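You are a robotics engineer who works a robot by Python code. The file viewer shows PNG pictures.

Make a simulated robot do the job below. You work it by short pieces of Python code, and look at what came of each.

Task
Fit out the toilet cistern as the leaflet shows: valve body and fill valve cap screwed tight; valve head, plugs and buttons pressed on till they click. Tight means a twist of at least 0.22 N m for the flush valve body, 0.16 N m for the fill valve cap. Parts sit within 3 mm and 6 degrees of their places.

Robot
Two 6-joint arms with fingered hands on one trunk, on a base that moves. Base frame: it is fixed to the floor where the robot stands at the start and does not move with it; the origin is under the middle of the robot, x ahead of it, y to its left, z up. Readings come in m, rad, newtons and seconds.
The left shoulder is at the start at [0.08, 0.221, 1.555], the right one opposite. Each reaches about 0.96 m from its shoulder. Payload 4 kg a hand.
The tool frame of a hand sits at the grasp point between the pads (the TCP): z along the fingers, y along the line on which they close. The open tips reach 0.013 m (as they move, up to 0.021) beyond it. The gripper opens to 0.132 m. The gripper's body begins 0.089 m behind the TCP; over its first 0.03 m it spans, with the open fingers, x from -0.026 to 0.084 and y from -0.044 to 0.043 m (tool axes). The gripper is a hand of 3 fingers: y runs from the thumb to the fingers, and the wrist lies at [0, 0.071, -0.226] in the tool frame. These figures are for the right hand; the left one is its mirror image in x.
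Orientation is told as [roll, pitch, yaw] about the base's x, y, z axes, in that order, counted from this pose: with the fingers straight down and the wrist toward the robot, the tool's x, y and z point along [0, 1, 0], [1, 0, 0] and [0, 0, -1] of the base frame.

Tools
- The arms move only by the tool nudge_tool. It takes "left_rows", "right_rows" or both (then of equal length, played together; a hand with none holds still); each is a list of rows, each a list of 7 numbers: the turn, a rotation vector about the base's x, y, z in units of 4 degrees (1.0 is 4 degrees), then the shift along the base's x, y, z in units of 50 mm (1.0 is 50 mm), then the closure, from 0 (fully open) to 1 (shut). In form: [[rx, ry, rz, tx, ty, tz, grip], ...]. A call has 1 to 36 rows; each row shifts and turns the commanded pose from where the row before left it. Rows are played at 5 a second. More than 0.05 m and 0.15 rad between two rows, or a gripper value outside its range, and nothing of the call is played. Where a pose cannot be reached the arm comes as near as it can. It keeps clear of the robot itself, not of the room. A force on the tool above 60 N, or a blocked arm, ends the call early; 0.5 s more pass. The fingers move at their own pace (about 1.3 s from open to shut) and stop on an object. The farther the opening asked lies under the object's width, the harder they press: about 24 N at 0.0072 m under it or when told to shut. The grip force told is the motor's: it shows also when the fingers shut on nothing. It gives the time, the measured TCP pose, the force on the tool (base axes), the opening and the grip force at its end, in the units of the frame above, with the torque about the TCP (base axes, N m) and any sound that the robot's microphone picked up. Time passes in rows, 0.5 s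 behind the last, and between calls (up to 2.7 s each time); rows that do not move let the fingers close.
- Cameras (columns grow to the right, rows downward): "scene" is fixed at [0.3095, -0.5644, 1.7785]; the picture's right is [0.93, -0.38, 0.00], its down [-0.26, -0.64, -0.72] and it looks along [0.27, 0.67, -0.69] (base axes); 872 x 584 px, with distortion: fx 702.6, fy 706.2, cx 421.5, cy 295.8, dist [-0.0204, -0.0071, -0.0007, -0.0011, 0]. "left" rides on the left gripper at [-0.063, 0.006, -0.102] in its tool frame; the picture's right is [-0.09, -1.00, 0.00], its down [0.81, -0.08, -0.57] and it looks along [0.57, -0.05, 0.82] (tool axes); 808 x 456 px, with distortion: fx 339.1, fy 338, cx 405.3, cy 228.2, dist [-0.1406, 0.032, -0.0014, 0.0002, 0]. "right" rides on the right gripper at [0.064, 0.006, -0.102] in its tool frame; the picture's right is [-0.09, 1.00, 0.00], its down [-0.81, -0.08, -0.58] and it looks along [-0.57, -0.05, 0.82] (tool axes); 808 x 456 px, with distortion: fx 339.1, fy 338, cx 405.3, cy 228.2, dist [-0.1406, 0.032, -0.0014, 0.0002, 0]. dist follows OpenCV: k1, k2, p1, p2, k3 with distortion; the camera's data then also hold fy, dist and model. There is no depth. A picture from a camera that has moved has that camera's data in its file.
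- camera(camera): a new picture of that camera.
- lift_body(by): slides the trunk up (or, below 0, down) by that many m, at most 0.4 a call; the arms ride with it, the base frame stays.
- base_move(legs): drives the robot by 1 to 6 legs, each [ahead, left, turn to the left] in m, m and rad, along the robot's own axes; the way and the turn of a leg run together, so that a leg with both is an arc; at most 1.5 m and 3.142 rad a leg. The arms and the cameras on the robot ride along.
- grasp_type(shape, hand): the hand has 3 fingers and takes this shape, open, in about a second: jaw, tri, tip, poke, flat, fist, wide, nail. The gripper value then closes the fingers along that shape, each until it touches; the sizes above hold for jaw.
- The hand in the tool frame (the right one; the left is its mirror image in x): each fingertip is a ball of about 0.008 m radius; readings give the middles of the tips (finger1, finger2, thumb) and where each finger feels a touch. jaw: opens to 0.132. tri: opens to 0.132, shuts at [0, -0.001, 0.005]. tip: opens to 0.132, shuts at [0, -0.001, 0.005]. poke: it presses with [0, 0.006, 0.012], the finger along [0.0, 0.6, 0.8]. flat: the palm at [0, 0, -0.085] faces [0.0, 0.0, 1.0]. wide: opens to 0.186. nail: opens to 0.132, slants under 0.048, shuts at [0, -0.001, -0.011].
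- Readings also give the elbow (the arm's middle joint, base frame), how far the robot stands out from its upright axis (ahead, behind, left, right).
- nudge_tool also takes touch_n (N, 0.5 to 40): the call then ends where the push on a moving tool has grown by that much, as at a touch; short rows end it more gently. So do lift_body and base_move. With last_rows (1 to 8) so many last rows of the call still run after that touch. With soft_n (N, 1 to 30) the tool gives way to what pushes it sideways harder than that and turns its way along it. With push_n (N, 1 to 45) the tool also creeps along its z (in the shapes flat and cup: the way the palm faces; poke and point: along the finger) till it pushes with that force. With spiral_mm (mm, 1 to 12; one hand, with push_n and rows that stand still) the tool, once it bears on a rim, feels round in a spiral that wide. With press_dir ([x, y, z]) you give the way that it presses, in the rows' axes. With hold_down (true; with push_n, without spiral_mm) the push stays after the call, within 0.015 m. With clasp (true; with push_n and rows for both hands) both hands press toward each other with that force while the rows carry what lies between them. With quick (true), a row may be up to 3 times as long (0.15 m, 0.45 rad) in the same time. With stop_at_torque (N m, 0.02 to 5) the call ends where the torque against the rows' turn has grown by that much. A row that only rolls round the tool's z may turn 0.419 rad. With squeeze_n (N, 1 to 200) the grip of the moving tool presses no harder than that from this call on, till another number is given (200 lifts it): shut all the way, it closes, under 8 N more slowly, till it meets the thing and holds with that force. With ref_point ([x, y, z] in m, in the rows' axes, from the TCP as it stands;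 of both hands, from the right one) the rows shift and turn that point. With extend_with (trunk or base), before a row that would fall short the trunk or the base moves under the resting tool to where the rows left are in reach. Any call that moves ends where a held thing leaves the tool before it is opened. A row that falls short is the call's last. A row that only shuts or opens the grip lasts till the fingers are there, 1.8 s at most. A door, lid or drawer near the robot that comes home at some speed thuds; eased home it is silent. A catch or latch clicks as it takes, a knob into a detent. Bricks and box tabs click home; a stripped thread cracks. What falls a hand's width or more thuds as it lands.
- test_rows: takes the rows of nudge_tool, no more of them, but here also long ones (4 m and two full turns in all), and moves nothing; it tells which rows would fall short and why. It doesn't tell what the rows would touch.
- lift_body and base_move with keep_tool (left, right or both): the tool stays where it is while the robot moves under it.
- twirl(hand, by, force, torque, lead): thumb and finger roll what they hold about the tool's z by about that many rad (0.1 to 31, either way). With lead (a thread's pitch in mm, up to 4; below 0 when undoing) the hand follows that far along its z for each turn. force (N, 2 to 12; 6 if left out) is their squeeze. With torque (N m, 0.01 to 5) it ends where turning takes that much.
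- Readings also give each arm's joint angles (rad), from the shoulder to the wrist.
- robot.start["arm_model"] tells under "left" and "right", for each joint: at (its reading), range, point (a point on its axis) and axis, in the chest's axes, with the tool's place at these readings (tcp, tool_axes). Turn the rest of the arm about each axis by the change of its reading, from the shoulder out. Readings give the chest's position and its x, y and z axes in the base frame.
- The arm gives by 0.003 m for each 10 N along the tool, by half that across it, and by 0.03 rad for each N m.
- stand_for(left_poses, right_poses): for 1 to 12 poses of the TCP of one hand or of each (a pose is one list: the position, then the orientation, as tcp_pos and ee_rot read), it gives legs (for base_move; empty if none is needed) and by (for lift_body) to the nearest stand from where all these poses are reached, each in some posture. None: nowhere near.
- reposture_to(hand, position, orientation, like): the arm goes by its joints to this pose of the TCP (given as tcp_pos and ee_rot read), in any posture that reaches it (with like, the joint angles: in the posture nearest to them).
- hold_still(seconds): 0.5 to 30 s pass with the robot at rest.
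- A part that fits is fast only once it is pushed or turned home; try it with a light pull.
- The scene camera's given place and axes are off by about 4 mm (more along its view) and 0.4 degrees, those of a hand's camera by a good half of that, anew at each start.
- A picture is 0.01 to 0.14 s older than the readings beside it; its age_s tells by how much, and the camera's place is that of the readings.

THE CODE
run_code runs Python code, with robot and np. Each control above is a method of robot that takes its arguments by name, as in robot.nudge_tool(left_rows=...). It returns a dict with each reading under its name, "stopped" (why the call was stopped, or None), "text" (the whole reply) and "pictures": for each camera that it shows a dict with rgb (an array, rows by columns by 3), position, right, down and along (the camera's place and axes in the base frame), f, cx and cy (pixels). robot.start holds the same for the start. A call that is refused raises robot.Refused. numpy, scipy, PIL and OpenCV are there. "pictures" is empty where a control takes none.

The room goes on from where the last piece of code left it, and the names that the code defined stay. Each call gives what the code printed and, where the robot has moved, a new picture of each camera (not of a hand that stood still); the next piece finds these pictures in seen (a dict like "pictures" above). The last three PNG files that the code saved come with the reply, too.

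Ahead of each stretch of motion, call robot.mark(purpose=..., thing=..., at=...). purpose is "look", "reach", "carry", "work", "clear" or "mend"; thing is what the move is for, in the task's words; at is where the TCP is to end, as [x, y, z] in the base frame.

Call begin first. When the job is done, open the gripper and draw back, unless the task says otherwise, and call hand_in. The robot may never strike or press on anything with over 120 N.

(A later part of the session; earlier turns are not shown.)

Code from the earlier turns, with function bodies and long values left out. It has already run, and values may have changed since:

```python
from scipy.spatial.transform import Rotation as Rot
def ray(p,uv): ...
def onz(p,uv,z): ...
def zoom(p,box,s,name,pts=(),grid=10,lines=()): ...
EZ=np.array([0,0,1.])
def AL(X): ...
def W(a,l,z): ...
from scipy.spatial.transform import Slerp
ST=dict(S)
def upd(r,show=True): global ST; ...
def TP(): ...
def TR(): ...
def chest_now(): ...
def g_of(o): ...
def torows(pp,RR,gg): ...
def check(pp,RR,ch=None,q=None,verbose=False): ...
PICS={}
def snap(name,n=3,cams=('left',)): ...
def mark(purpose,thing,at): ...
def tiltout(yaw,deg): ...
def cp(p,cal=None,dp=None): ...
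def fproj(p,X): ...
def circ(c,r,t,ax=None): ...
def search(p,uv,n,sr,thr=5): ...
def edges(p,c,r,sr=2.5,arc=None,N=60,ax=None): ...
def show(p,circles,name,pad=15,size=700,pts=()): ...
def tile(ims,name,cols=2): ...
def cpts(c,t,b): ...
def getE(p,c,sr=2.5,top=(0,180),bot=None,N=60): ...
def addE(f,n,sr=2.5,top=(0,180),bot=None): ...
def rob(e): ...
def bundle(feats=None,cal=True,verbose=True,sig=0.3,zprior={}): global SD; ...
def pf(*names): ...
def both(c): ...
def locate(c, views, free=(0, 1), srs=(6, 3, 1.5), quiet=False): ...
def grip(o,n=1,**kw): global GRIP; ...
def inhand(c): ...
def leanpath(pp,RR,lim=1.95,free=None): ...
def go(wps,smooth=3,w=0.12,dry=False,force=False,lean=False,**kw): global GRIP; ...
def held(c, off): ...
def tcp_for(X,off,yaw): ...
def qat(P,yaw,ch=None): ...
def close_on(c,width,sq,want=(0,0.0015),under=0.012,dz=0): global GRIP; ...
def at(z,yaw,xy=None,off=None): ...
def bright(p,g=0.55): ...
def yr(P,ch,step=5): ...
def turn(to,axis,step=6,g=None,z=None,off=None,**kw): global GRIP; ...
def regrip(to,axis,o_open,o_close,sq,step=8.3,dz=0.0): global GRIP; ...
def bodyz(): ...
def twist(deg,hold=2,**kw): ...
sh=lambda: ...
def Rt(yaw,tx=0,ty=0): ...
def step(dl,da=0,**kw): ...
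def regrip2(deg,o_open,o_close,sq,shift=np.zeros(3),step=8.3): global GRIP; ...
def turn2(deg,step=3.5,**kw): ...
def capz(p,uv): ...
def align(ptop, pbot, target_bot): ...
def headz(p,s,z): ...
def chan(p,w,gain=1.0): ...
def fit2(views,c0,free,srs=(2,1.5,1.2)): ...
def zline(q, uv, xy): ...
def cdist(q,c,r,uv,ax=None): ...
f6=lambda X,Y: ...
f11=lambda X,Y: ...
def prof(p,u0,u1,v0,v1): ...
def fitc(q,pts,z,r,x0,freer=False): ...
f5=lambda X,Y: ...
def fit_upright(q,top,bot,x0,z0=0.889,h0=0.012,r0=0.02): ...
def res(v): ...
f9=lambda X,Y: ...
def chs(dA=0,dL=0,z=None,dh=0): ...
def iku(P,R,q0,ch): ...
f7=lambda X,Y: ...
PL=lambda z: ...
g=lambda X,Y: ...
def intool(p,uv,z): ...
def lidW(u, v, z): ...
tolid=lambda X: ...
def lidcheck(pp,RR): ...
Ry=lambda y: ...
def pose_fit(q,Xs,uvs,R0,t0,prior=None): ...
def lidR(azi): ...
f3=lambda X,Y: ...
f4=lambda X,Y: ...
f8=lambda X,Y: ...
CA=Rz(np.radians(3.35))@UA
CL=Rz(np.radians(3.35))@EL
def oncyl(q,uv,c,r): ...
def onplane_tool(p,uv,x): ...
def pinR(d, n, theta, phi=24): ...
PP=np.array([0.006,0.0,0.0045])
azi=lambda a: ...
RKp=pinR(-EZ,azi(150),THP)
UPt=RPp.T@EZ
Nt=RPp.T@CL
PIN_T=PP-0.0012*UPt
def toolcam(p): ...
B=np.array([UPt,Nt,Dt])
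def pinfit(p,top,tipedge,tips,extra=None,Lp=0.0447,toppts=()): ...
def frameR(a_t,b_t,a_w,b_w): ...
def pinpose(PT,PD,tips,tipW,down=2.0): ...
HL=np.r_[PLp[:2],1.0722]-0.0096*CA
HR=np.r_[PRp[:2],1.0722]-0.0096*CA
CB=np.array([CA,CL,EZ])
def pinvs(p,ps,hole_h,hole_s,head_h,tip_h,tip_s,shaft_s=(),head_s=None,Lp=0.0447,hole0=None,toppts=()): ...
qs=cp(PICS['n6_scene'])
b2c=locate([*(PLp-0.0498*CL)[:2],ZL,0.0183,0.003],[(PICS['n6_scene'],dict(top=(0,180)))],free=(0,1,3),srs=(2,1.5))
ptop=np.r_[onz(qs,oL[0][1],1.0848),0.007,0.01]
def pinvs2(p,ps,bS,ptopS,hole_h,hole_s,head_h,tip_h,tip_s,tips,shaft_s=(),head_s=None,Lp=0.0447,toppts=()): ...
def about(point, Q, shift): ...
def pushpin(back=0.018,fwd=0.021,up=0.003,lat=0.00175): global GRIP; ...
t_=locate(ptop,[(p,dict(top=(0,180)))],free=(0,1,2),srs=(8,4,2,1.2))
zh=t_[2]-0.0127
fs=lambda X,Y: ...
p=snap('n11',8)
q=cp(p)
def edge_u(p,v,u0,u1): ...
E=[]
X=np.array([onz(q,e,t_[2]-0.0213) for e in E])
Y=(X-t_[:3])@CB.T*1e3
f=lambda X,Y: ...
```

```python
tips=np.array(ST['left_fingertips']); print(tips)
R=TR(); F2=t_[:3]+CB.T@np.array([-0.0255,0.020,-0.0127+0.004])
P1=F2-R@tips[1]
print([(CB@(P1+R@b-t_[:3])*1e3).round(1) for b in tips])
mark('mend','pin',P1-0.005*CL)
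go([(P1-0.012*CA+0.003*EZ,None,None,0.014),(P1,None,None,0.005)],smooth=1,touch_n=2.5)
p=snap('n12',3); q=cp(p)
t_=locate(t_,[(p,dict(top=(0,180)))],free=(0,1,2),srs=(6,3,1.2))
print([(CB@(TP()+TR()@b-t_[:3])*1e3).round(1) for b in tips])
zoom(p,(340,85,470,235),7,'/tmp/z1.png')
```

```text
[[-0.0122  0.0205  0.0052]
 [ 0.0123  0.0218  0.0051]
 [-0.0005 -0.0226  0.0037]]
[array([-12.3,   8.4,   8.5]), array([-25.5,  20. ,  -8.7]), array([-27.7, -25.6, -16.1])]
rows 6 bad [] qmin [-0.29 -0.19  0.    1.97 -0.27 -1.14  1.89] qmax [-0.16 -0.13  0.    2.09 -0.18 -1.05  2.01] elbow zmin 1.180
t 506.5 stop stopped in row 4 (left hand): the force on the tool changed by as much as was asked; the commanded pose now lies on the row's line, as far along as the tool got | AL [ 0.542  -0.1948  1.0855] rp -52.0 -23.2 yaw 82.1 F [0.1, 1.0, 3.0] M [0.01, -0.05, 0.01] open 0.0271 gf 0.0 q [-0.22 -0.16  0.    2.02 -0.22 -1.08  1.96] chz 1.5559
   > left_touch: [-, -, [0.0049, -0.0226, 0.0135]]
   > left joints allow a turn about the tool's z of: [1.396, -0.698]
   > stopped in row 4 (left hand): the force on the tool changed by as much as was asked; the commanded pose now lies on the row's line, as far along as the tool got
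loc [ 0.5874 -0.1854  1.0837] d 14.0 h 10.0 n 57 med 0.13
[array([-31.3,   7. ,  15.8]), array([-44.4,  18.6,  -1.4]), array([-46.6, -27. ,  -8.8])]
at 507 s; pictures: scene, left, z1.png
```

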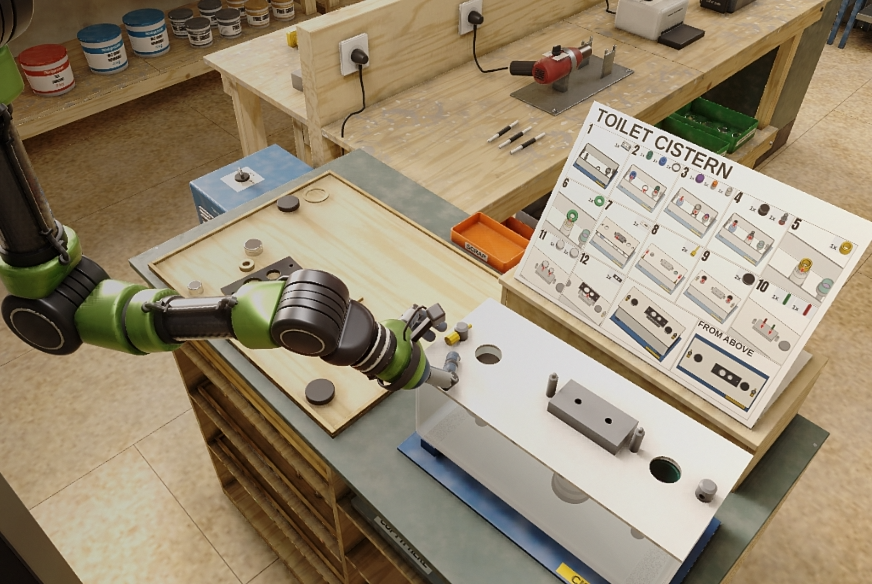

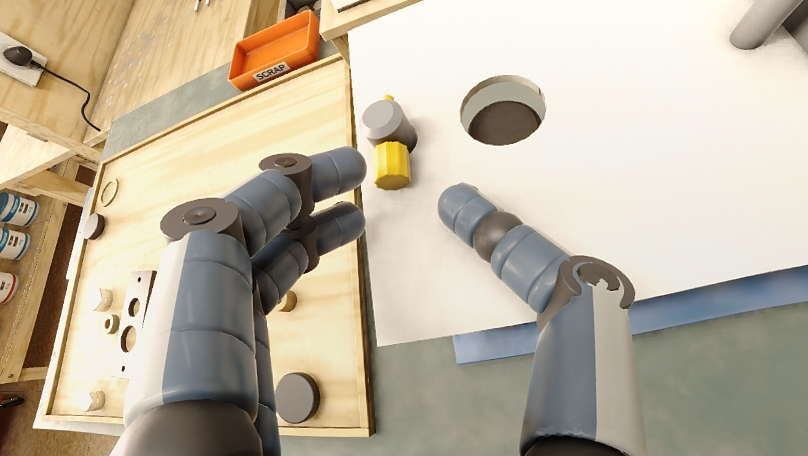

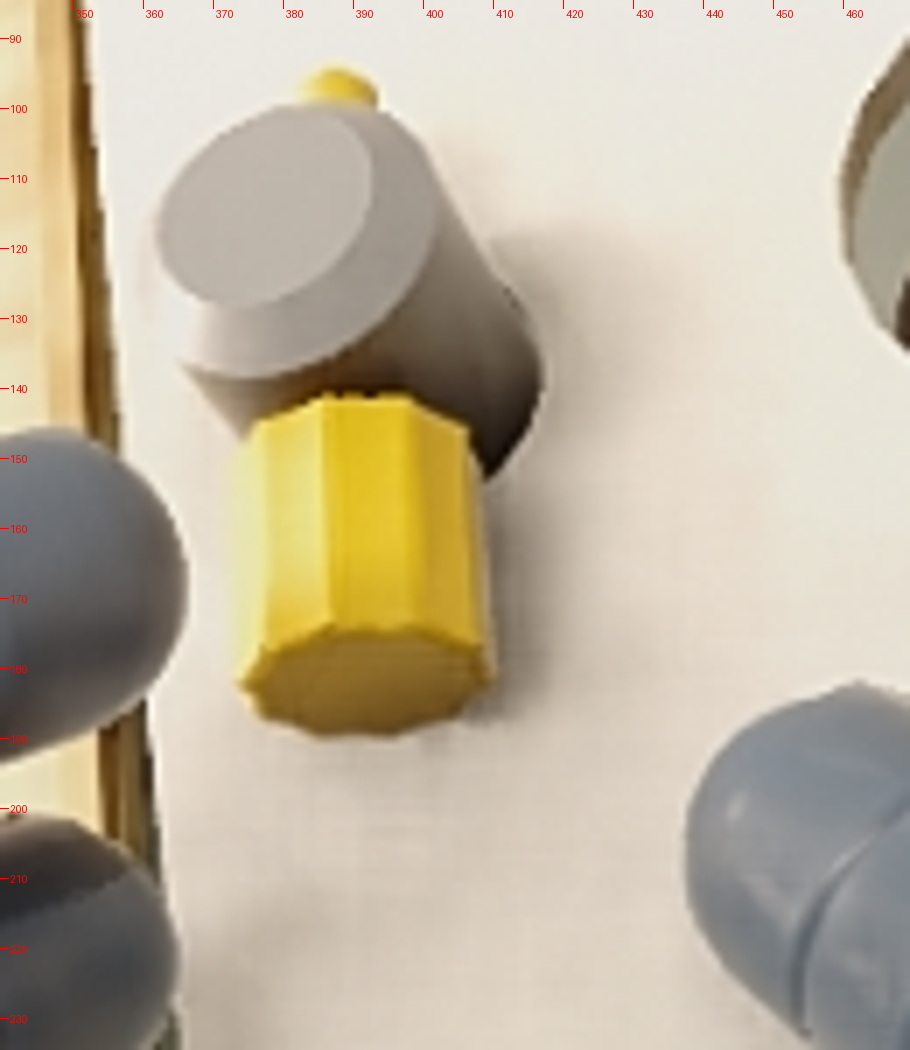

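```python
tp=np.array([[-0.012,0.0175,0.005],[0.012,0.0175,0.005],[0,-0.0185,0.0036]])
R=frameR(TR().T@CA,tp[1]-tp[2],CA,CL+0.03*-EZ)
F2=t_[:3]+CB.T@np.array([-0.0255,0.0195,-0.0080])
P1=F2-R@tp[1]
print([(CB@(P1+R@b-t_[:3])*1e3).round(1) for b in tp])
go([(P1-0.012*CA+0.003*EZ,R,g_of(0.019),0.005),(P1,R,None,0.005)],smooth=1,touch_n=2.5,w=0.06)
p=snap('n13',3); q=cp(p)
t_=locate(t_,[(p,dict(top=(0,180)))],free=(0,1,2),srs=(6,3,1.2))
tips=np.array(ST['left_fingertips']); print([(CB@(TP()+TR()@b-t_[:3])*1e3).round(1) for b in tips])
zoom(p,(340,100,470,250),7,'/tmp/z1.png')
```

```text
[array([-12.4,  12.1,  10.7]), array([-25.5,  19.5,  -8. ]), array([-26.6, -18.4,  -6.9])]
rows 6 bad [] qmin [-0.22 -0.21  0.    2.01 -0.22 -1.08  1.89] qmax [-0.11 -0.15  0.    2.04 -0.08 -0.9   1.95] elbow zmin 1.180
t 508.4 stop None | AL [ 0.5608 -0.1865  1.0827] rp -53.7 -14.7 yaw 82.7 F [-0.5, -0.3, -0.3] M [-0.03, -0.04, -0.02] open 0.0192 gf 0.0 q [-0.12 -0.2   0.    2.03 -0.09 -0.9   1.9 ] chz 1.5559
   > left_touch: [-, -, [0.0051, -0.019, 0.0154]]
   > left joints allow a turn about the tool's z of: [1.745, -0.524]
loc [ 0.5872 -0.186   1.0844] d 14.0 h 10.0 n 54 med 0.15
[array([-12.8,  12.8,   9.4]), array([-26.2,  21.2,  -9.6]), array([-25.9, -16.4,  -8.5])]
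at 508 s; pictures: scene, left, z1.png
```

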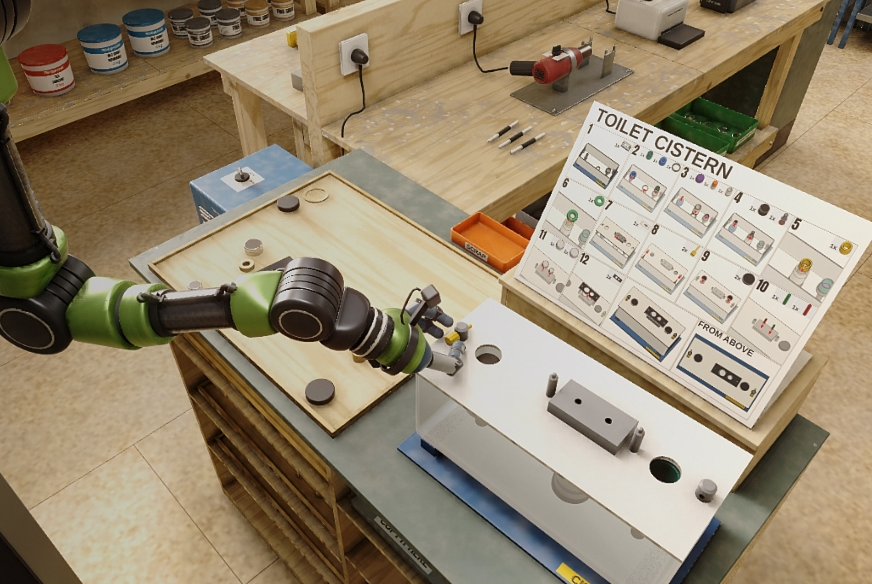

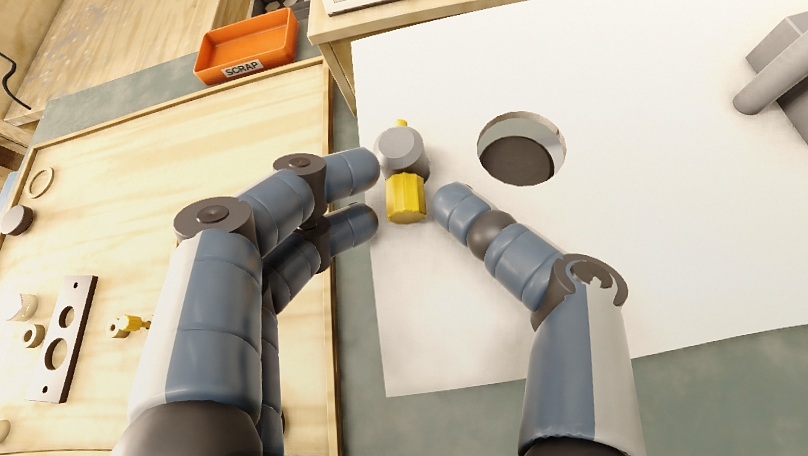

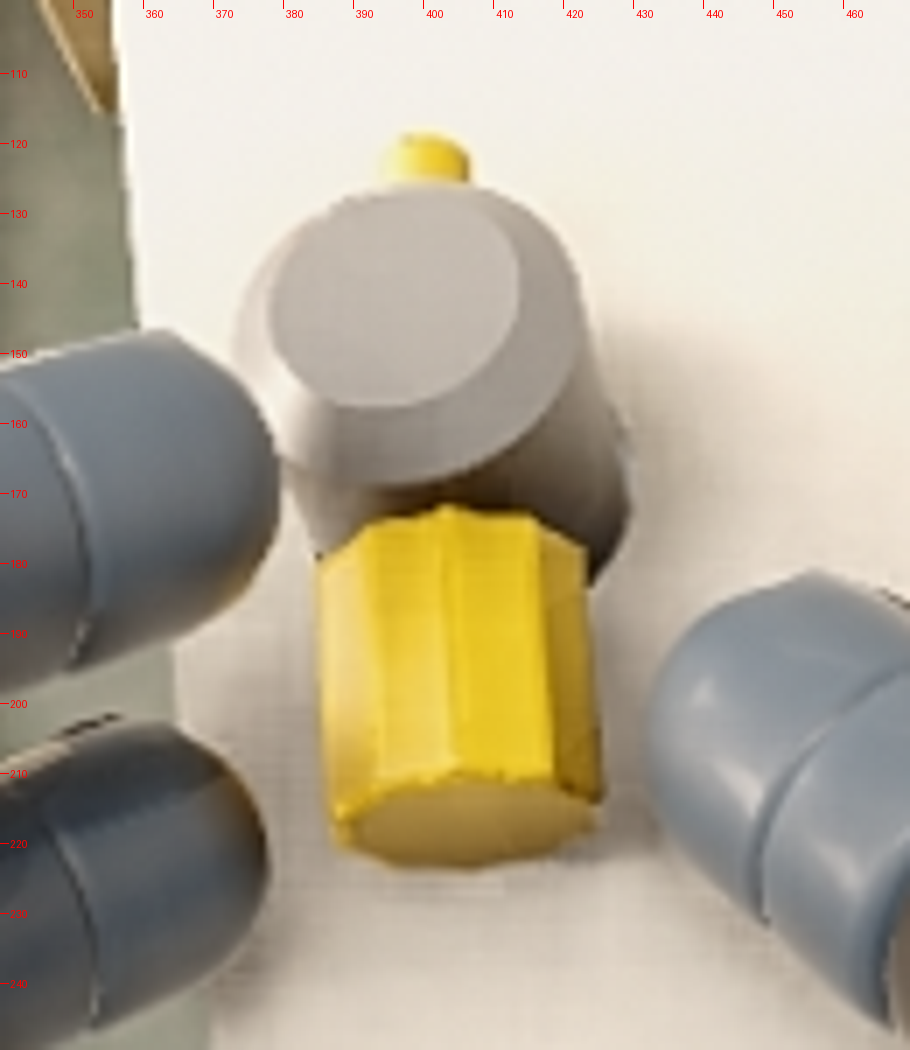

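```python
P=TP()
go([(P+0.0012*CA+0.0007*EZ-0.002*CL,None,None,0.002),(P+0.0012*CA+0.0007*EZ-0.0056*CL,None,None,0.0015)],smooth=1,touch_n=3)
p=snap('n14',3); q=cp(p)
t_=locate(t_,[(p,dict(top=(0,180)))],free=(0,1,2),srs=(8,4,2,1.2))
tips=np.array(ST['left_fingertips']); print([(CB@(TP()+TR()@b-t_[:3])*1e3).round(1) for b in tips])
zoom(p,(340,100,470,250),7,'/tmp/z1.png')
```

```text
rows 4 bad [] qmin [-0.12 -0.2   0.    2.01 -0.09 -0.91  1.89] qmax [-0.11 -0.18  0.    2.02 -0.08 -0.9   1.89] elbow zmin 1.181
t 509.6 stop None | AL [ 0.5608 -0.192   1.083 ] rp -53.8 -14.7 yaw 82.7 F [0.5, -0.2, 0.1] M [0.03, 0.0, -0.03] open 0.0188 gf 0.1 q [-0.13 -0.19  0.    2.02 -0.1  -0.9   1.91] chz 1.5559
   > left joints allow a turn about the tool's z of: [1.745, -0.524]
loc [ 0.5938 -0.1839  1.0754] d 14.0 h 10.0 n 36 med 0.25
[array([-19.8,   5.6,  18.7]), array([-33.2,  14. ,  -0.3]), array([-32.9, -23.6,   0.8])]
at 510 s; pictures: scene, left, z1.png
```

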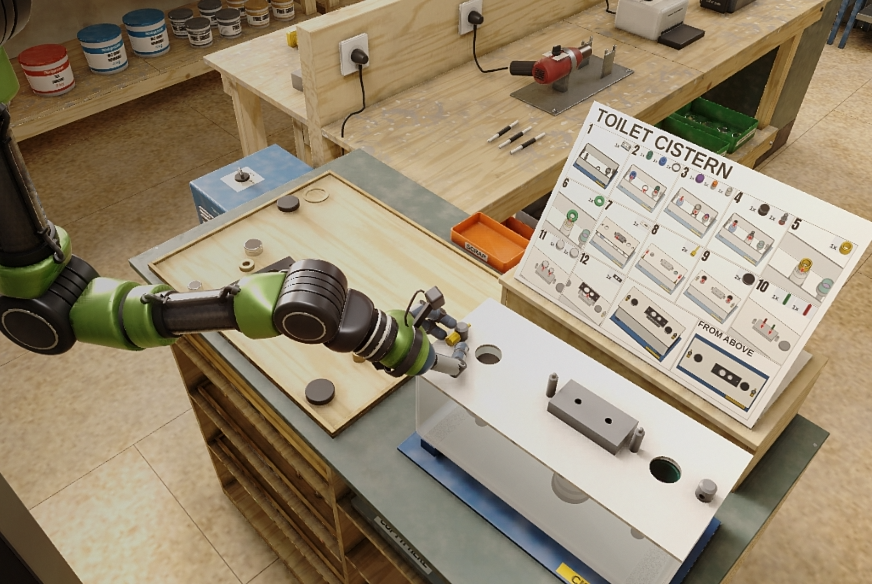

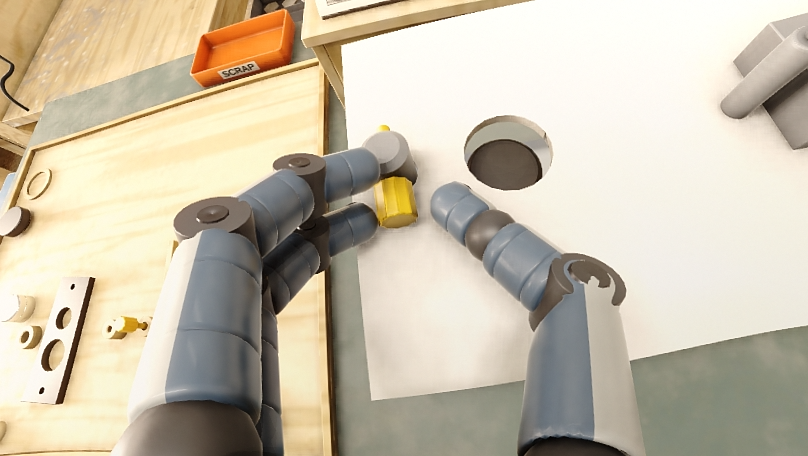

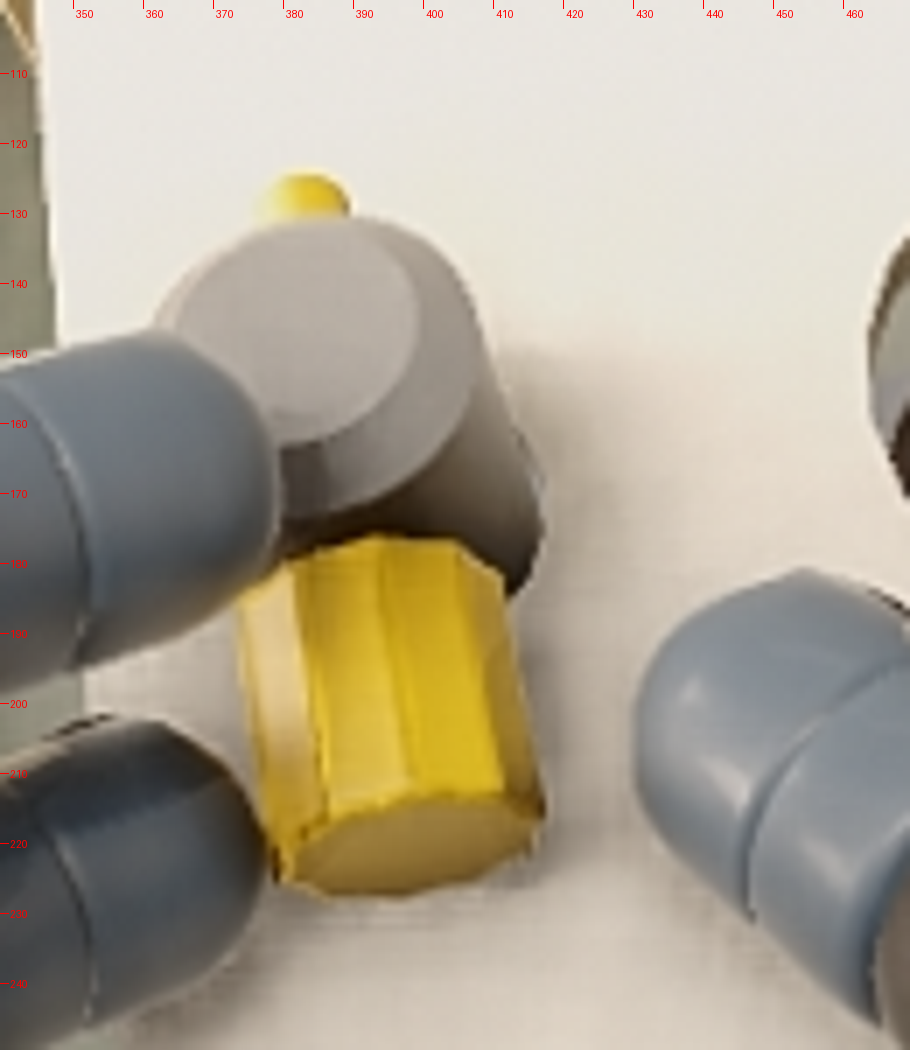

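```python
f=lambda X,Y:(340+X/7-.5,100+Y/7-.5)
bh=locate(b2c,[(p,dict(top=(0,180)))],free=(0,1,2),srs=(8,4,2,1.2)); t_=ptop.copy(); t_[:3]+=bh[:3]-b2c[:3]
t_[:3]=onz(q,f(294,333),t_[2])
for a,b in ((f(410,845),f(304,235)),(f(414,785),f(380,545)),(f(503,785),f(463,555))):
    n=CB@np.cross(ray(q,a),ray(q,b)); print([round(np.degrees(-(n[0]+n[2]*np.radians(vz))/n[1]),1) for vz in (-2,0,2)])
for dz in (0,-0.001): print((CB@(onz(q,f(410,845),t_[2]-0.0127+dz)-t_[:3])*1e3).round(1))
print((CB@(onz(q,f(304,173),t_[2]-0.0107)-t_[:3])*1e3).round(1))
```

```text
loc [ 0.5876 -0.2342  1.0653] d 36.8 h 3.0 n 59 med 0.15
[np.float64(2.4), np.float64(2.1), np.float64(1.8)]
[np.float64(0.6), np.float64(0.3), np.float64(0.0)]
[np.float64(1.4), np.float64(1.2), np.float64(1.0)]
[-25.3  -0.5 -12.7]
[-24.9  -0.4 -13.7]
[ 18.8   0.2 -10.7]
at 510 s; pictures: none, as the robot has not moved
```

```python
c0,h0=chest_now(); RN=PICS['n9']['R']; off9=PICS['n9']['tcp']-HL; RN2=TR()
for z in (1.556,1.52,1.49,1.46):
    ch=chs(0,0,z); o=[]
    for R_,dA in ((RN,-0.03),(RN,0.005),(RN2,0.005)):
        q_,ok=iku(HR+off9+dA*CA,R_,np.array([-0.45,0.8,0,0.6,-0.5,-0.6,2.4]),ch); o.append((ok,q_[[3,4,5,6]].round(2).tolist()))
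    print(z,o)
    print('   plugR place',yr(W(0.6056,-0.504,1.078),ch),yr(W(0.6056,-0.504,1.11),ch),'plugL place',yr(W(0.589,-0.235,1.078),ch),yr(W(0.589,-0.235,1.11),ch),'pick R',yr(W(0.453,-0.008,0.905),ch),'pick L',yr(W(0.72,0.447,0.905),ch))
    print('   buttons',yr(W(0.598,-0.377,1.11),ch),yr(W(0.60,-0.42,1.135),ch),'pick',yr(W(0.58,0.373,0.905),ch),yr(W(0.434,0.347,0.905),ch))
```

```text
1.556 [(False, [0.03, -0.76, -0.54, 2.75]), (False, [0.43, -0.51, -0.68, 2.43]), (False, [0.1, -0.88, -0.42, 2.88])]
   plugR place (100, 115) (85, 115) plugL place (40, 130) (45, 130) pick R (35, 150) pick L None
   buttons (-5, 120) (20, 120) pick (60, 205) (100, 220)
1.52 [(True, [0.3, -0.65, -0.7, 2.6]), (False, [0.05, -0.7, -0.56, 2.64]), (True, [0.53, -0.59, -0.63, 2.55])]
   plugR place (85, 115) (75, 115) plugL place (45, 130) (55, 130) pick R (45, 150) pick L (145, 205)
   buttons (20, 120) (10, 120) pick (85, 205) (110, 220)
1.49 [(True, [0.58, -0.54, -0.85, 2.45]), (True, [0.43, -0.54, -0.76, 2.44]), (True, [0.7, -0.51, -0.74, 2.45])]
   plugR place (75, 115) (70, 115) plugL place (55, 130) (60, 130) pick R (50, 150) pick L (130, 205)
   buttons (30, 120) (5, 115) pick (95, 205) (120, 215)
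1.46 [(True, [0.71, -0.5, -0.95, 2.38]), (True, [0.61, -0.48, -0.88, 2.35]), (True, [0.81, -0.46, -0.82, 2.38])]
   plugR place (70, 115) (65, 115) plugL place (60, 130) (65, 125) pick R (60, 150) pick L (120, 205)
   buttons (35, 120) (20, 115) pick (105, 205) (125, 215)
at 510 s; pictures: none, as the robot has not moved
```

```python
for dA,dL in ((0.02,-0.10),(0.03,-0.12),(0.0,-0.14)):
    ch=chs(dA,dL); o=[]
    for R_,d_ in ((RN,-0.03),(RN,0.005),(RN2,0.005)):
        q_,ok=iku(HR+off9+d_*CA,R_,np.array([-0.45,0.8,0,0.6,-0.5,-0.6,2.4]),ch); o.append((ok,q_[[3,5,6]].round(2).tolist()))
    print(dA,dL,o,'plugR place',yr(W(0.6056,-0.504,1.078),ch),yr(W(0.6056,-0.504,1.11),ch),'pick R',yr(W(0.453,-0.008,0.905),ch),yr(W(0.453,-0.008,0.95),ch))
P=TP(); RN3=TR()
pinR2=W(0.5468,0.1275,0.927); T=pinR2-RKp@PIN_T
mark('clear','pin',P-0.04*CA+0.03*EZ)
Rm=Slerp([0,1],Rot.from_matrix([TR(),RKp]))
mark('reach','pin',T)
WP=[(P+0.002*CL-0.004*CA+0.003*EZ,None,None,0.005),(P-0.03*CA+0.025*EZ,None,None,0.016),(W(0.525,-0.02,1.10),Rm(0.45).as_matrix(),g_of(0.026),0.035),(T+[0,0,0.085],Rm(0.97).as_matrix(),None,0.035),(T+[0,0,0.035],RKp,None,0.018)]
go(WP,w=0.13,smooth=2)
p=snap('m1',3)
cpin=np.r_[pinR2[:2],0.934,0.00775,0.015]
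show(p,both(cpin)+[np.r_[cpin[:2],0.9043,0.004],np.r_[cpin[:2],0.9043,0.0108]],'/tmp/z1.png',size=900,pad=30)
```

```text
0.02 -0.1 [(True, [1.14, -0.97, 2.35]), (True, [1.09, -0.93, 2.29]), (True, [1.18, -0.81, 2.35])] plugR place (20, 120) (10, 120) pick R (55, 170) (70, 170)
0.03 -0.12 [(True, [1.25, -1.01, 2.33]), (True, [1.21, -0.97, 2.27]), (True, [1.28, -0.85, 2.33])] plugR place (-5, 120) (10, 120) pick R (60, 175) (75, 175)
0.0 -0.14 [(True, [1.3, -1.0, 2.25]), (True, [1.24, -0.96, 2.2]), (True, [1.32, -0.83, 2.25])] plugR place (5, 120) (10, 120) pick R (65, 180) (75, 180)
rows 20 bad [] qmin [-0.18 -0.32  0.    1.38 -0.14 -1.83  1.9 ] qmax [ 1.25  0.13  0.    2.33  1.06 -0.9   2.12] elbow zmin 1.179
t 514.4 stop None | AL [0.5541 0.1331 0.9635] rp 32.3 13.6 yaw 130.0 F [-1.1, -0.3, 0.1] M [0.03, 0.03, 0.03] open 0.0242 gf 0.1 q [ 1.25  0.12  0.    1.4   1.05 -1.77  2.04] chz 1.5566
   > left joints allow a turn about the tool's z of: [0.349, -0.873]
at 514 s; pictures: scene, left, z1.png
```

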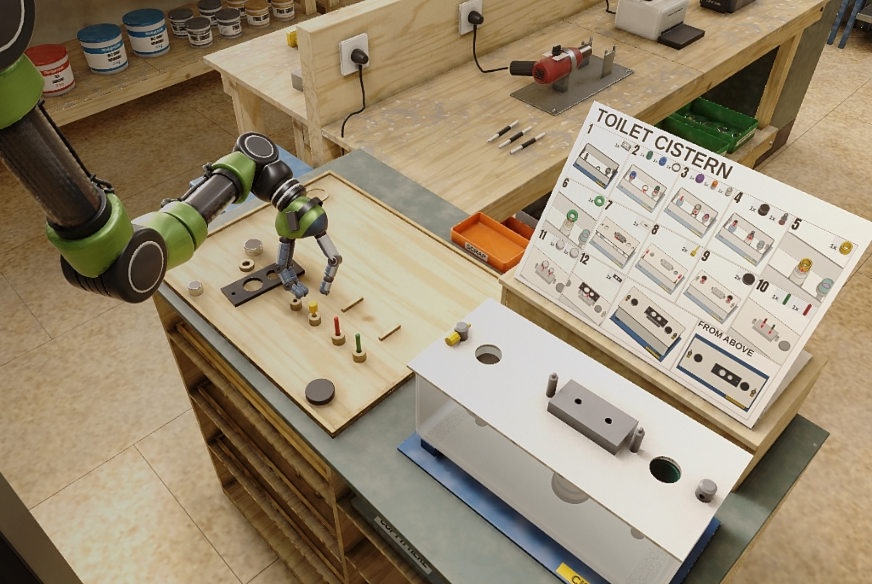

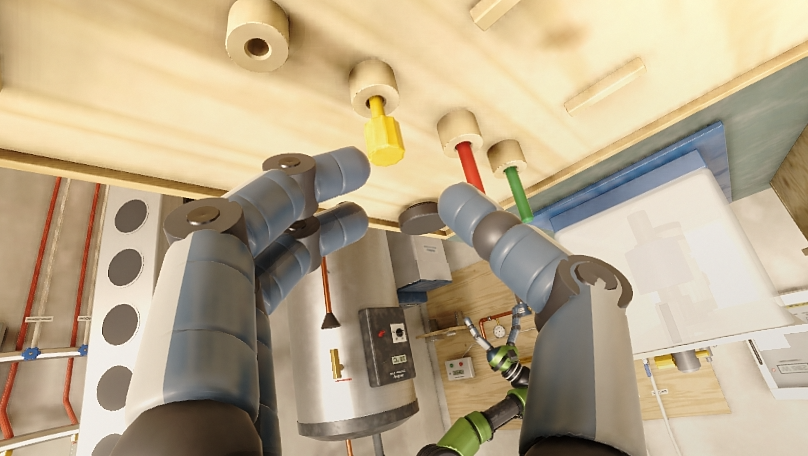

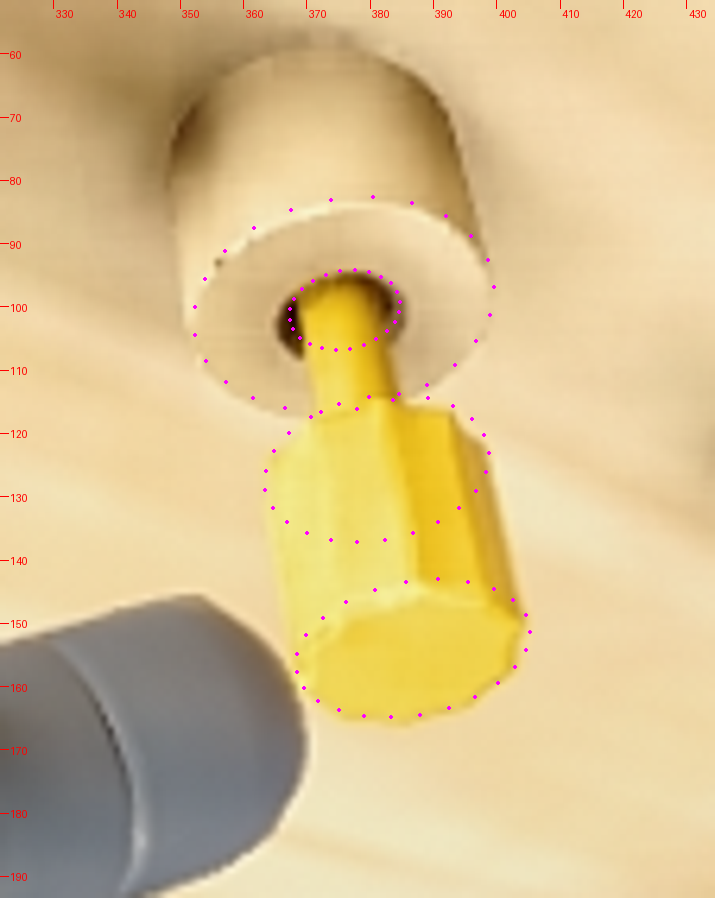

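```python
pinR2=W(0.5464,0.1272,0.927); T=pinR2-RKp@(PP-0.0015*UPt+0.001*Nt)
go([(T+[0,0,0.012],RKp,None,0.012),(T,RKp,None,0.006)],smooth=1,touch_n=2)
p=snap('m2',3)
cpin=np.r_[pinR2[:2],0.934,0.00775,0.015]
show(p,both(cpin)+both(np.r_[cpin[:2],0.9043,0.0108,0.0153]),'/tmp/z1.png',size=1000,pad=30)
print(B@(inhand(cpin)-PP)*1e3)
```

```text
rows 4 bad [] qmin [ 1.24  0.12  0.    1.25  1.03 -1.76  1.94] qmax [ 1.24  0.15  0.    1.39  1.05 -1.7   2.03] elbow zmin 1.190
t 516.3 stop None | AL [0.5534 0.1339 0.9279] rp 32.9 13.6 yaw 130.2 F [-0.2, 0.1, 1.0] M [0.01, 0.04, 0.01] open 0.0242 gf 0.0 q [ 1.25  0.15  0.    1.25  1.04 -1.71  1.94] chz 1.5566
   > left joints allow a turn about the tool's z of: [0.524, -1.047]
[-2.2393  0.2476 -6.5851]
at 516 s; pictures: scene, left, z1.png
```

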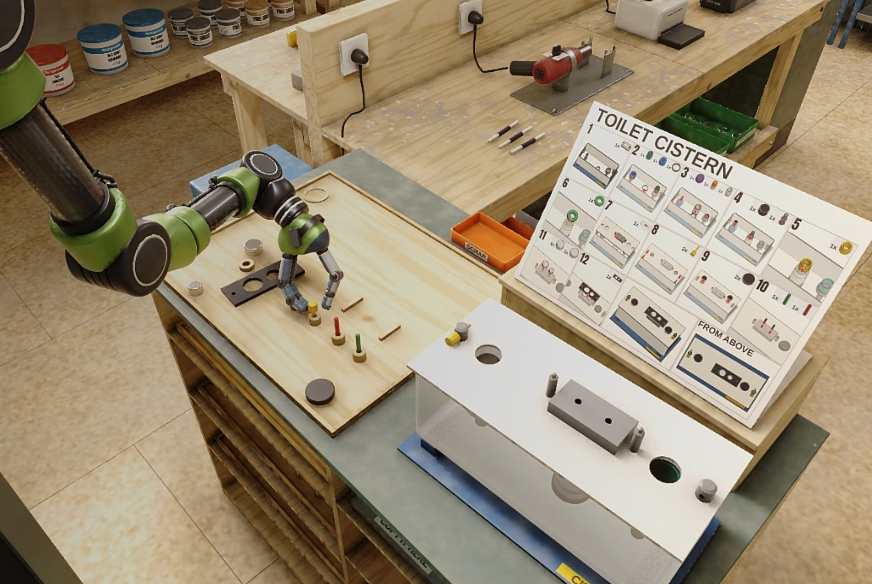

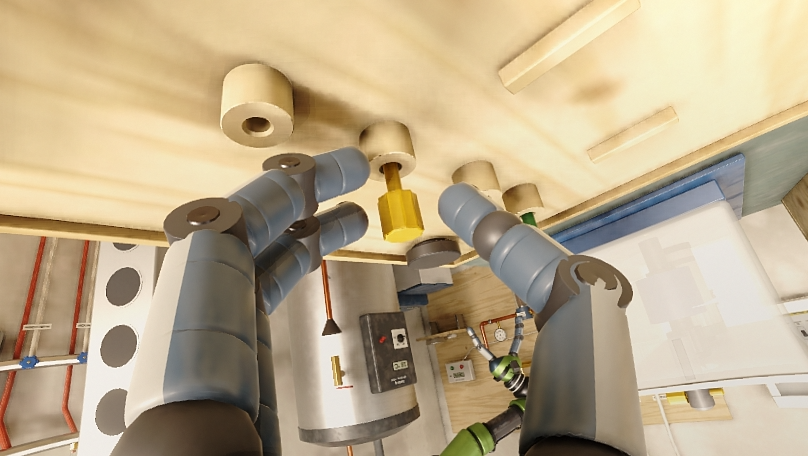

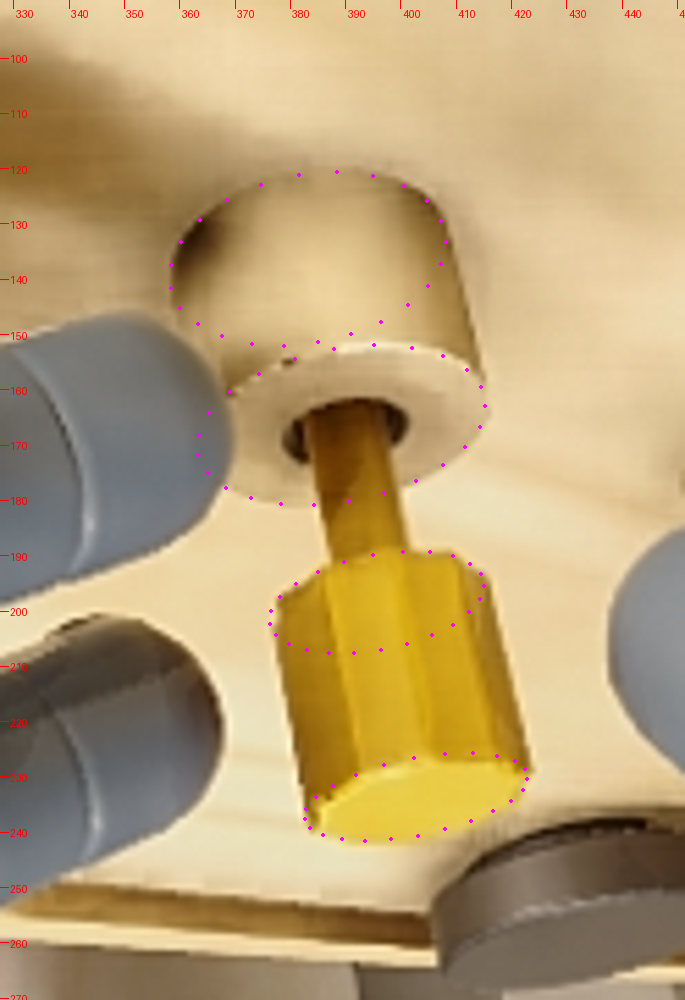

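```python
GRIP=g_of(0.003)
upd(robot.nudge_tool(left_rows=[[0,0,0,0,0,0,GRIP]],squeeze_n=12)); print(ST['left_fingertips'])
mark('carry','pin',HR+off9+0.017*CA)
go([(TP()+[0,0,0.018],None,None,0.009),(TP()+[0,0,0.06],None,None,0.02)],smooth=1); print(ST['left_fingertips'])
p=snap('m3',3)
zoom(p,(320,100,480,260),5,'/tmp/z1.png')
```

```text
t 518.0 stop None | AL [0.553  0.1337 0.9278] rp 32.9 13.5 yaw 130.1 F [0.4, 0.1, 0.0] M [0.01, 0.01, -0.02] open 0.0076 gf 5.0 q [ 1.25  0.15  0.    1.25  1.04 -1.71  1.94] chz 1.5566
   > left_mean force: [-0.32, -0.21, 0.16]
   > left_touch: [-, [0.0084, 0.0107, 0.0051], [0.0019, -0.0034, 0.0027]]
   > left joints allow a turn about the tool's z of: [0.524, -1.047]
[[-0.0115, 0.0055, 0.0018], [0.0118, 0.0162, 0.0061], [0.0002, -0.0085, 0.0032]]
rows 5 bad [] qmin [ 1.24  0.12  0.    1.25  1.03 -1.8   1.94] qmax [ 1.24  0.15  0.    1.46  1.06 -1.71  2.1 ] elbow zmin 1.189
t 519.5 stop None | AL [0.5545 0.1333 0.9875] rp 32.9 13.4 yaw 130.1 F [0.3, -0.4, 0.1] M [-0.02, -0.03, 0.0] open 0.0077 gf 5.3 q [ 1.25  0.12  0.    1.47  1.07 -1.8   2.1 ] chz 1.5566
   > left_touch: [-, [0.0095, 0.0086, 0.0058], [0.0029, -0.0049, 0.004]]
   > left joints allow a turn about the tool's z of: [0.349, -0.873]
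[[-0.0122, 0.009, 0.0039], [0.0119, 0.0152, 0.0063], [0.0005, -0.0106, 0.0047]]
at 520 s; pictures: scene, left, z1.png
```

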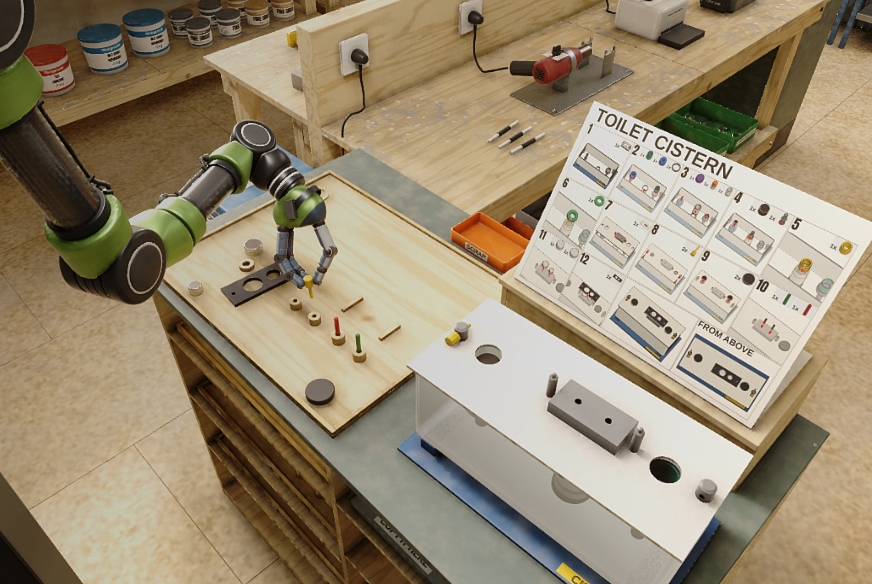

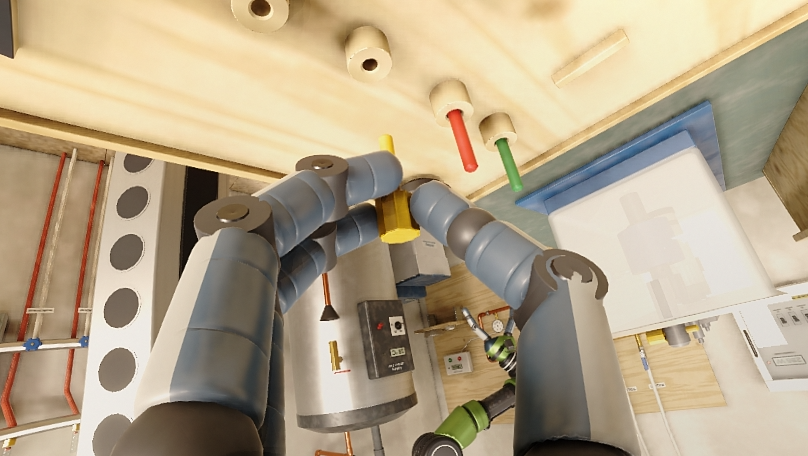

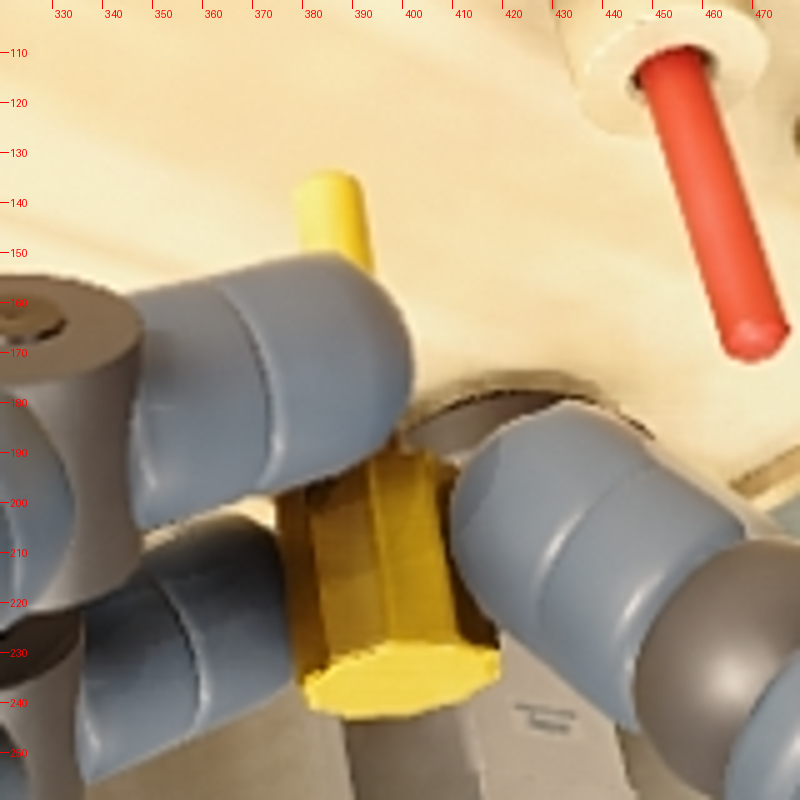

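```python
a,l,z=AL(TP())
go([(W(a+0.005,l-0.01,1.04),None,1.0,0.02)],smooth=1,squeeze_n=10)
step(-0.12,0.03); c0,h0=chest_now()
print(ST['left_fingertips'])
p=snap('m4',3)
zoom(p,(320,100,480,260),5,'/tmp/z1.png')
```

```text
rows 3 bad [] qmin [ 1.21  0.12  0.    1.46  1.06 -1.85  2.1 ] qmax [ 1.24  0.12  0.    1.62  1.1  -1.8   2.26] elbow zmin 1.189
t 520.7 stop None | AL [0.5587 0.125  1.0389] rp 32.9 13.4 yaw 130.1 F [-0.1, -0.4, -0.3] M [-0.02, -0.02, 0.01] open 0.0083 gf 4.9 q [ 1.22  0.11  0.    1.63  1.1  -1.85  2.25] chz 1.5566
   > left_touch: [-, [0.0093, 0.0089, 0.0055], [0.003, -0.0048, 0.0047]]
   > left joints allow a turn about the tool's z of: [0.175, -0.873]
t 522.9 stop None | AL [0.5889 0.0067 1.0406] rp 32.9 13.7 yaw 130.2 F [0.0, 0.7, -1.8] M [-0.02, -0.05, 0.01] open 0.0083 gf 4.2 q [ 1.23  0.11  0.    1.63  1.1  -1.86  2.26] chz 1.5576
   > left_touch: [-, [0.0087, 0.0087, 0.0061], [0.0034, -0.0044, 0.0041]]
base [ 0.0093 -0.1103  0.    ] -0.403 shoulder [ 0.224  -0.0056  1.5576]
[[-0.012, 0.0095, 0.0038], [0.0119, 0.0152, 0.0063], [0.0005, -0.0106, 0.0047]]
at 523 s; pictures: scene, right, left, z1.png
```

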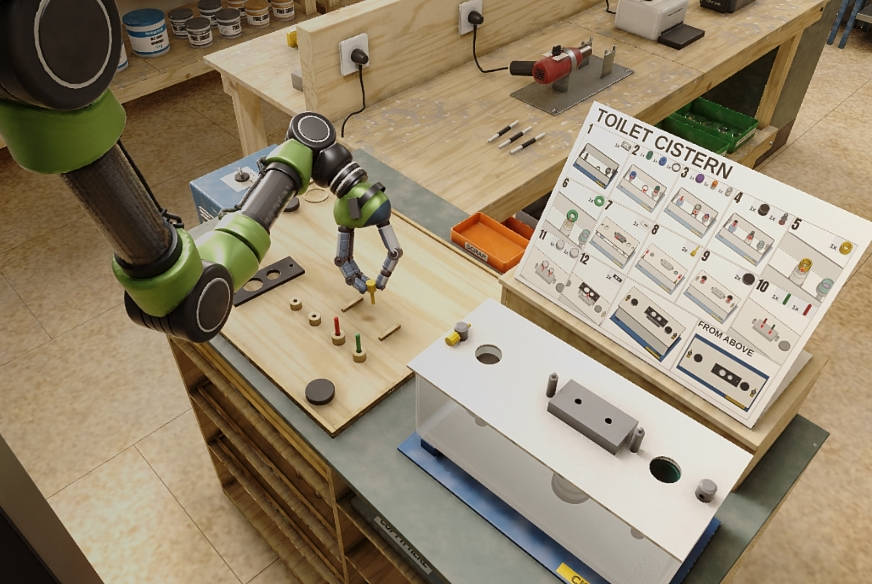

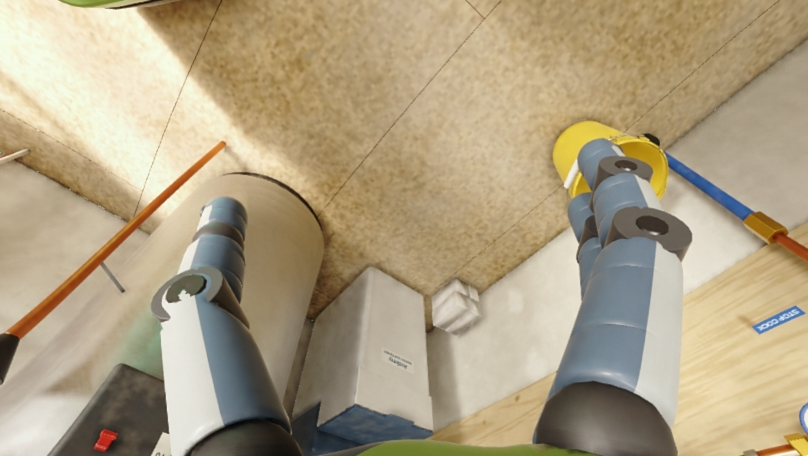

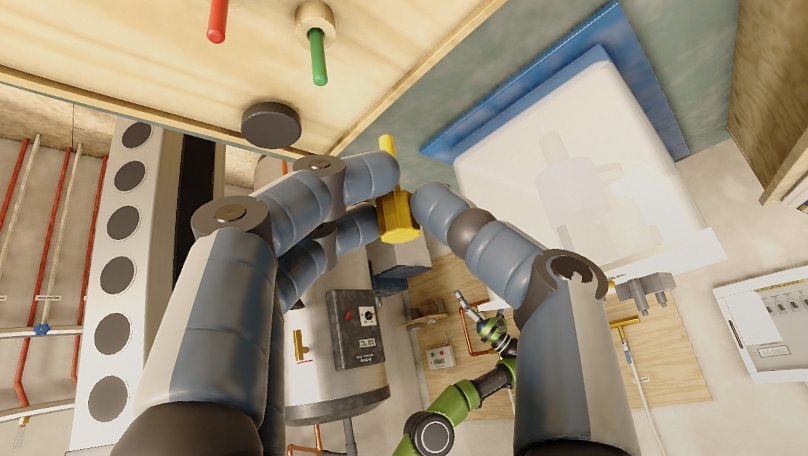

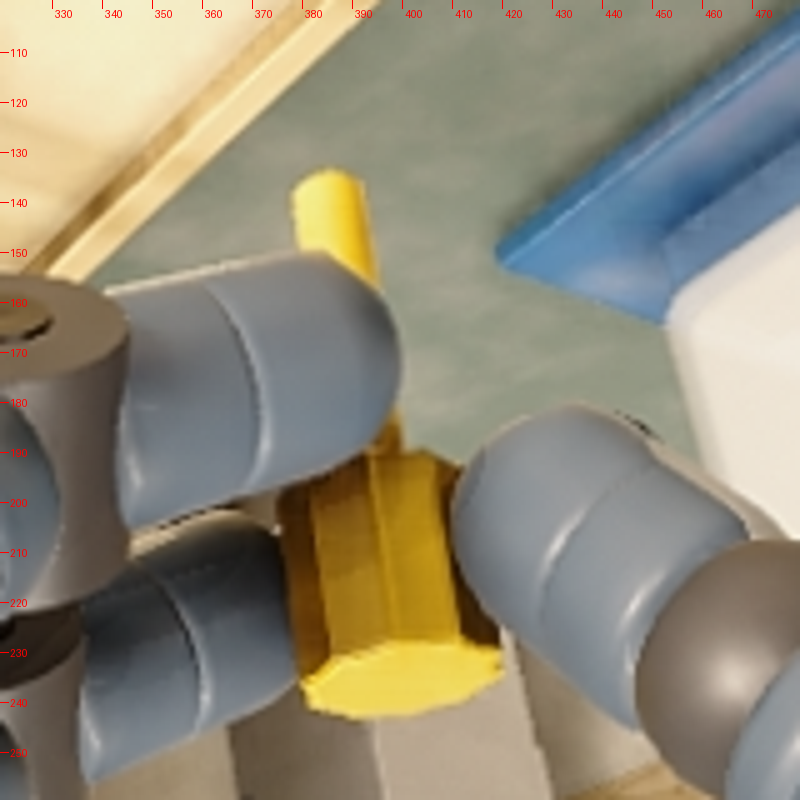

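```python
f=lambda X,Y:(320+X/5-.5,100+Y/5-.5)
tips=np.array(ST['left_fingertips'])
PT,PD=pinfit(p,f(402,679),f(329,170),tips[1:],toppts=[f(300,695),f(505,663),f(410,640),f(395,716)])
print('balls',[(B@(b-PT)*1e3).round(1) for b in tips])
Ph,Rh=pinpose(PT,PD,tips,HR-0.011*CA+[0,0,0.0055],down=3.0)
print(AL(Ph),[((Rh@(b-PT))[2]*1e3).round(1) for b in tips])
Rm=Slerp([0,1],Rot.from_matrix([TR(),Rh]))
WP=[(W(0.56,-0.08,1.115),Rm(0.35).as_matrix(),None,0.03),(W(0.53,-0.25,1.135),Rm(0.8).as_matrix(),None,0.04),(W(0.525,-0.48,1.115),Rh,None,0.04),(Ph-0.010*CA+[0,0,0.012],Rh,None,0.025),(Ph,Rh,None,0.008)]
r=go(WP,w=0.12); print(ST['left_fingertips'])
p=snap('m5',4,cams=('left','scene'))
tile([zoom(p,(330,60,480,260),5,None),zoom(PICS['m5_scene'],(650,465,730,545),12.5,None)],'/tmp/z1.png')
```

```text
top (up,n,d) [-0.2  2.1 -6.7] tilt up,n [-0.4 -2.6] +- [0.9 0.4] res [-0.1  0.1 -0.   0.3 -0.3 -1.6 -0.1  0.2  0.3  0.8]
balls [array([17.2, -0.7, 17.7]), array([-0.2, 14.2,  8.6]), array([  0.6, -14. ,   7.2])]
[ 0.5505 -0.5615  1.0868] [np.float64(16.4), np.float64(-0.1), np.float64(-0.1)]
rows 25 bad [] qmin [-0.5  -0.25  0.    1.28 -0.4  -1.84  2.03] qmax [ 1.22  0.44  0.    2.38  1.1  -1.01  2.3 ] elbow zmin 1.181
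t 528.9 stop None | AL [ 0.5482 -0.5638  1.0865] rp -49.4 -20.9 yaw 80.4 F [0.7, 0.5, -0.4] M [0.01, 0.0, -0.02] open 0.0074 gf 10.2 q [-0.49  0.42  0.    1.32 -0.4  -1.03  2.29] chz 1.5568
   > left_touch: [-, [0.0088, 0.0084, 0.0053], [0.003, -0.005, 0.0039]]
   > left joints allow a turn about the tool's z of: [2.094, -0.524]
[[-0.0112, 0.0057, 0.0029], [0.0119, 0.0137, 0.0046], [0.0005, -0.0106, 0.0047]]
at 529 s; pictures: scene, left, z1.png
```

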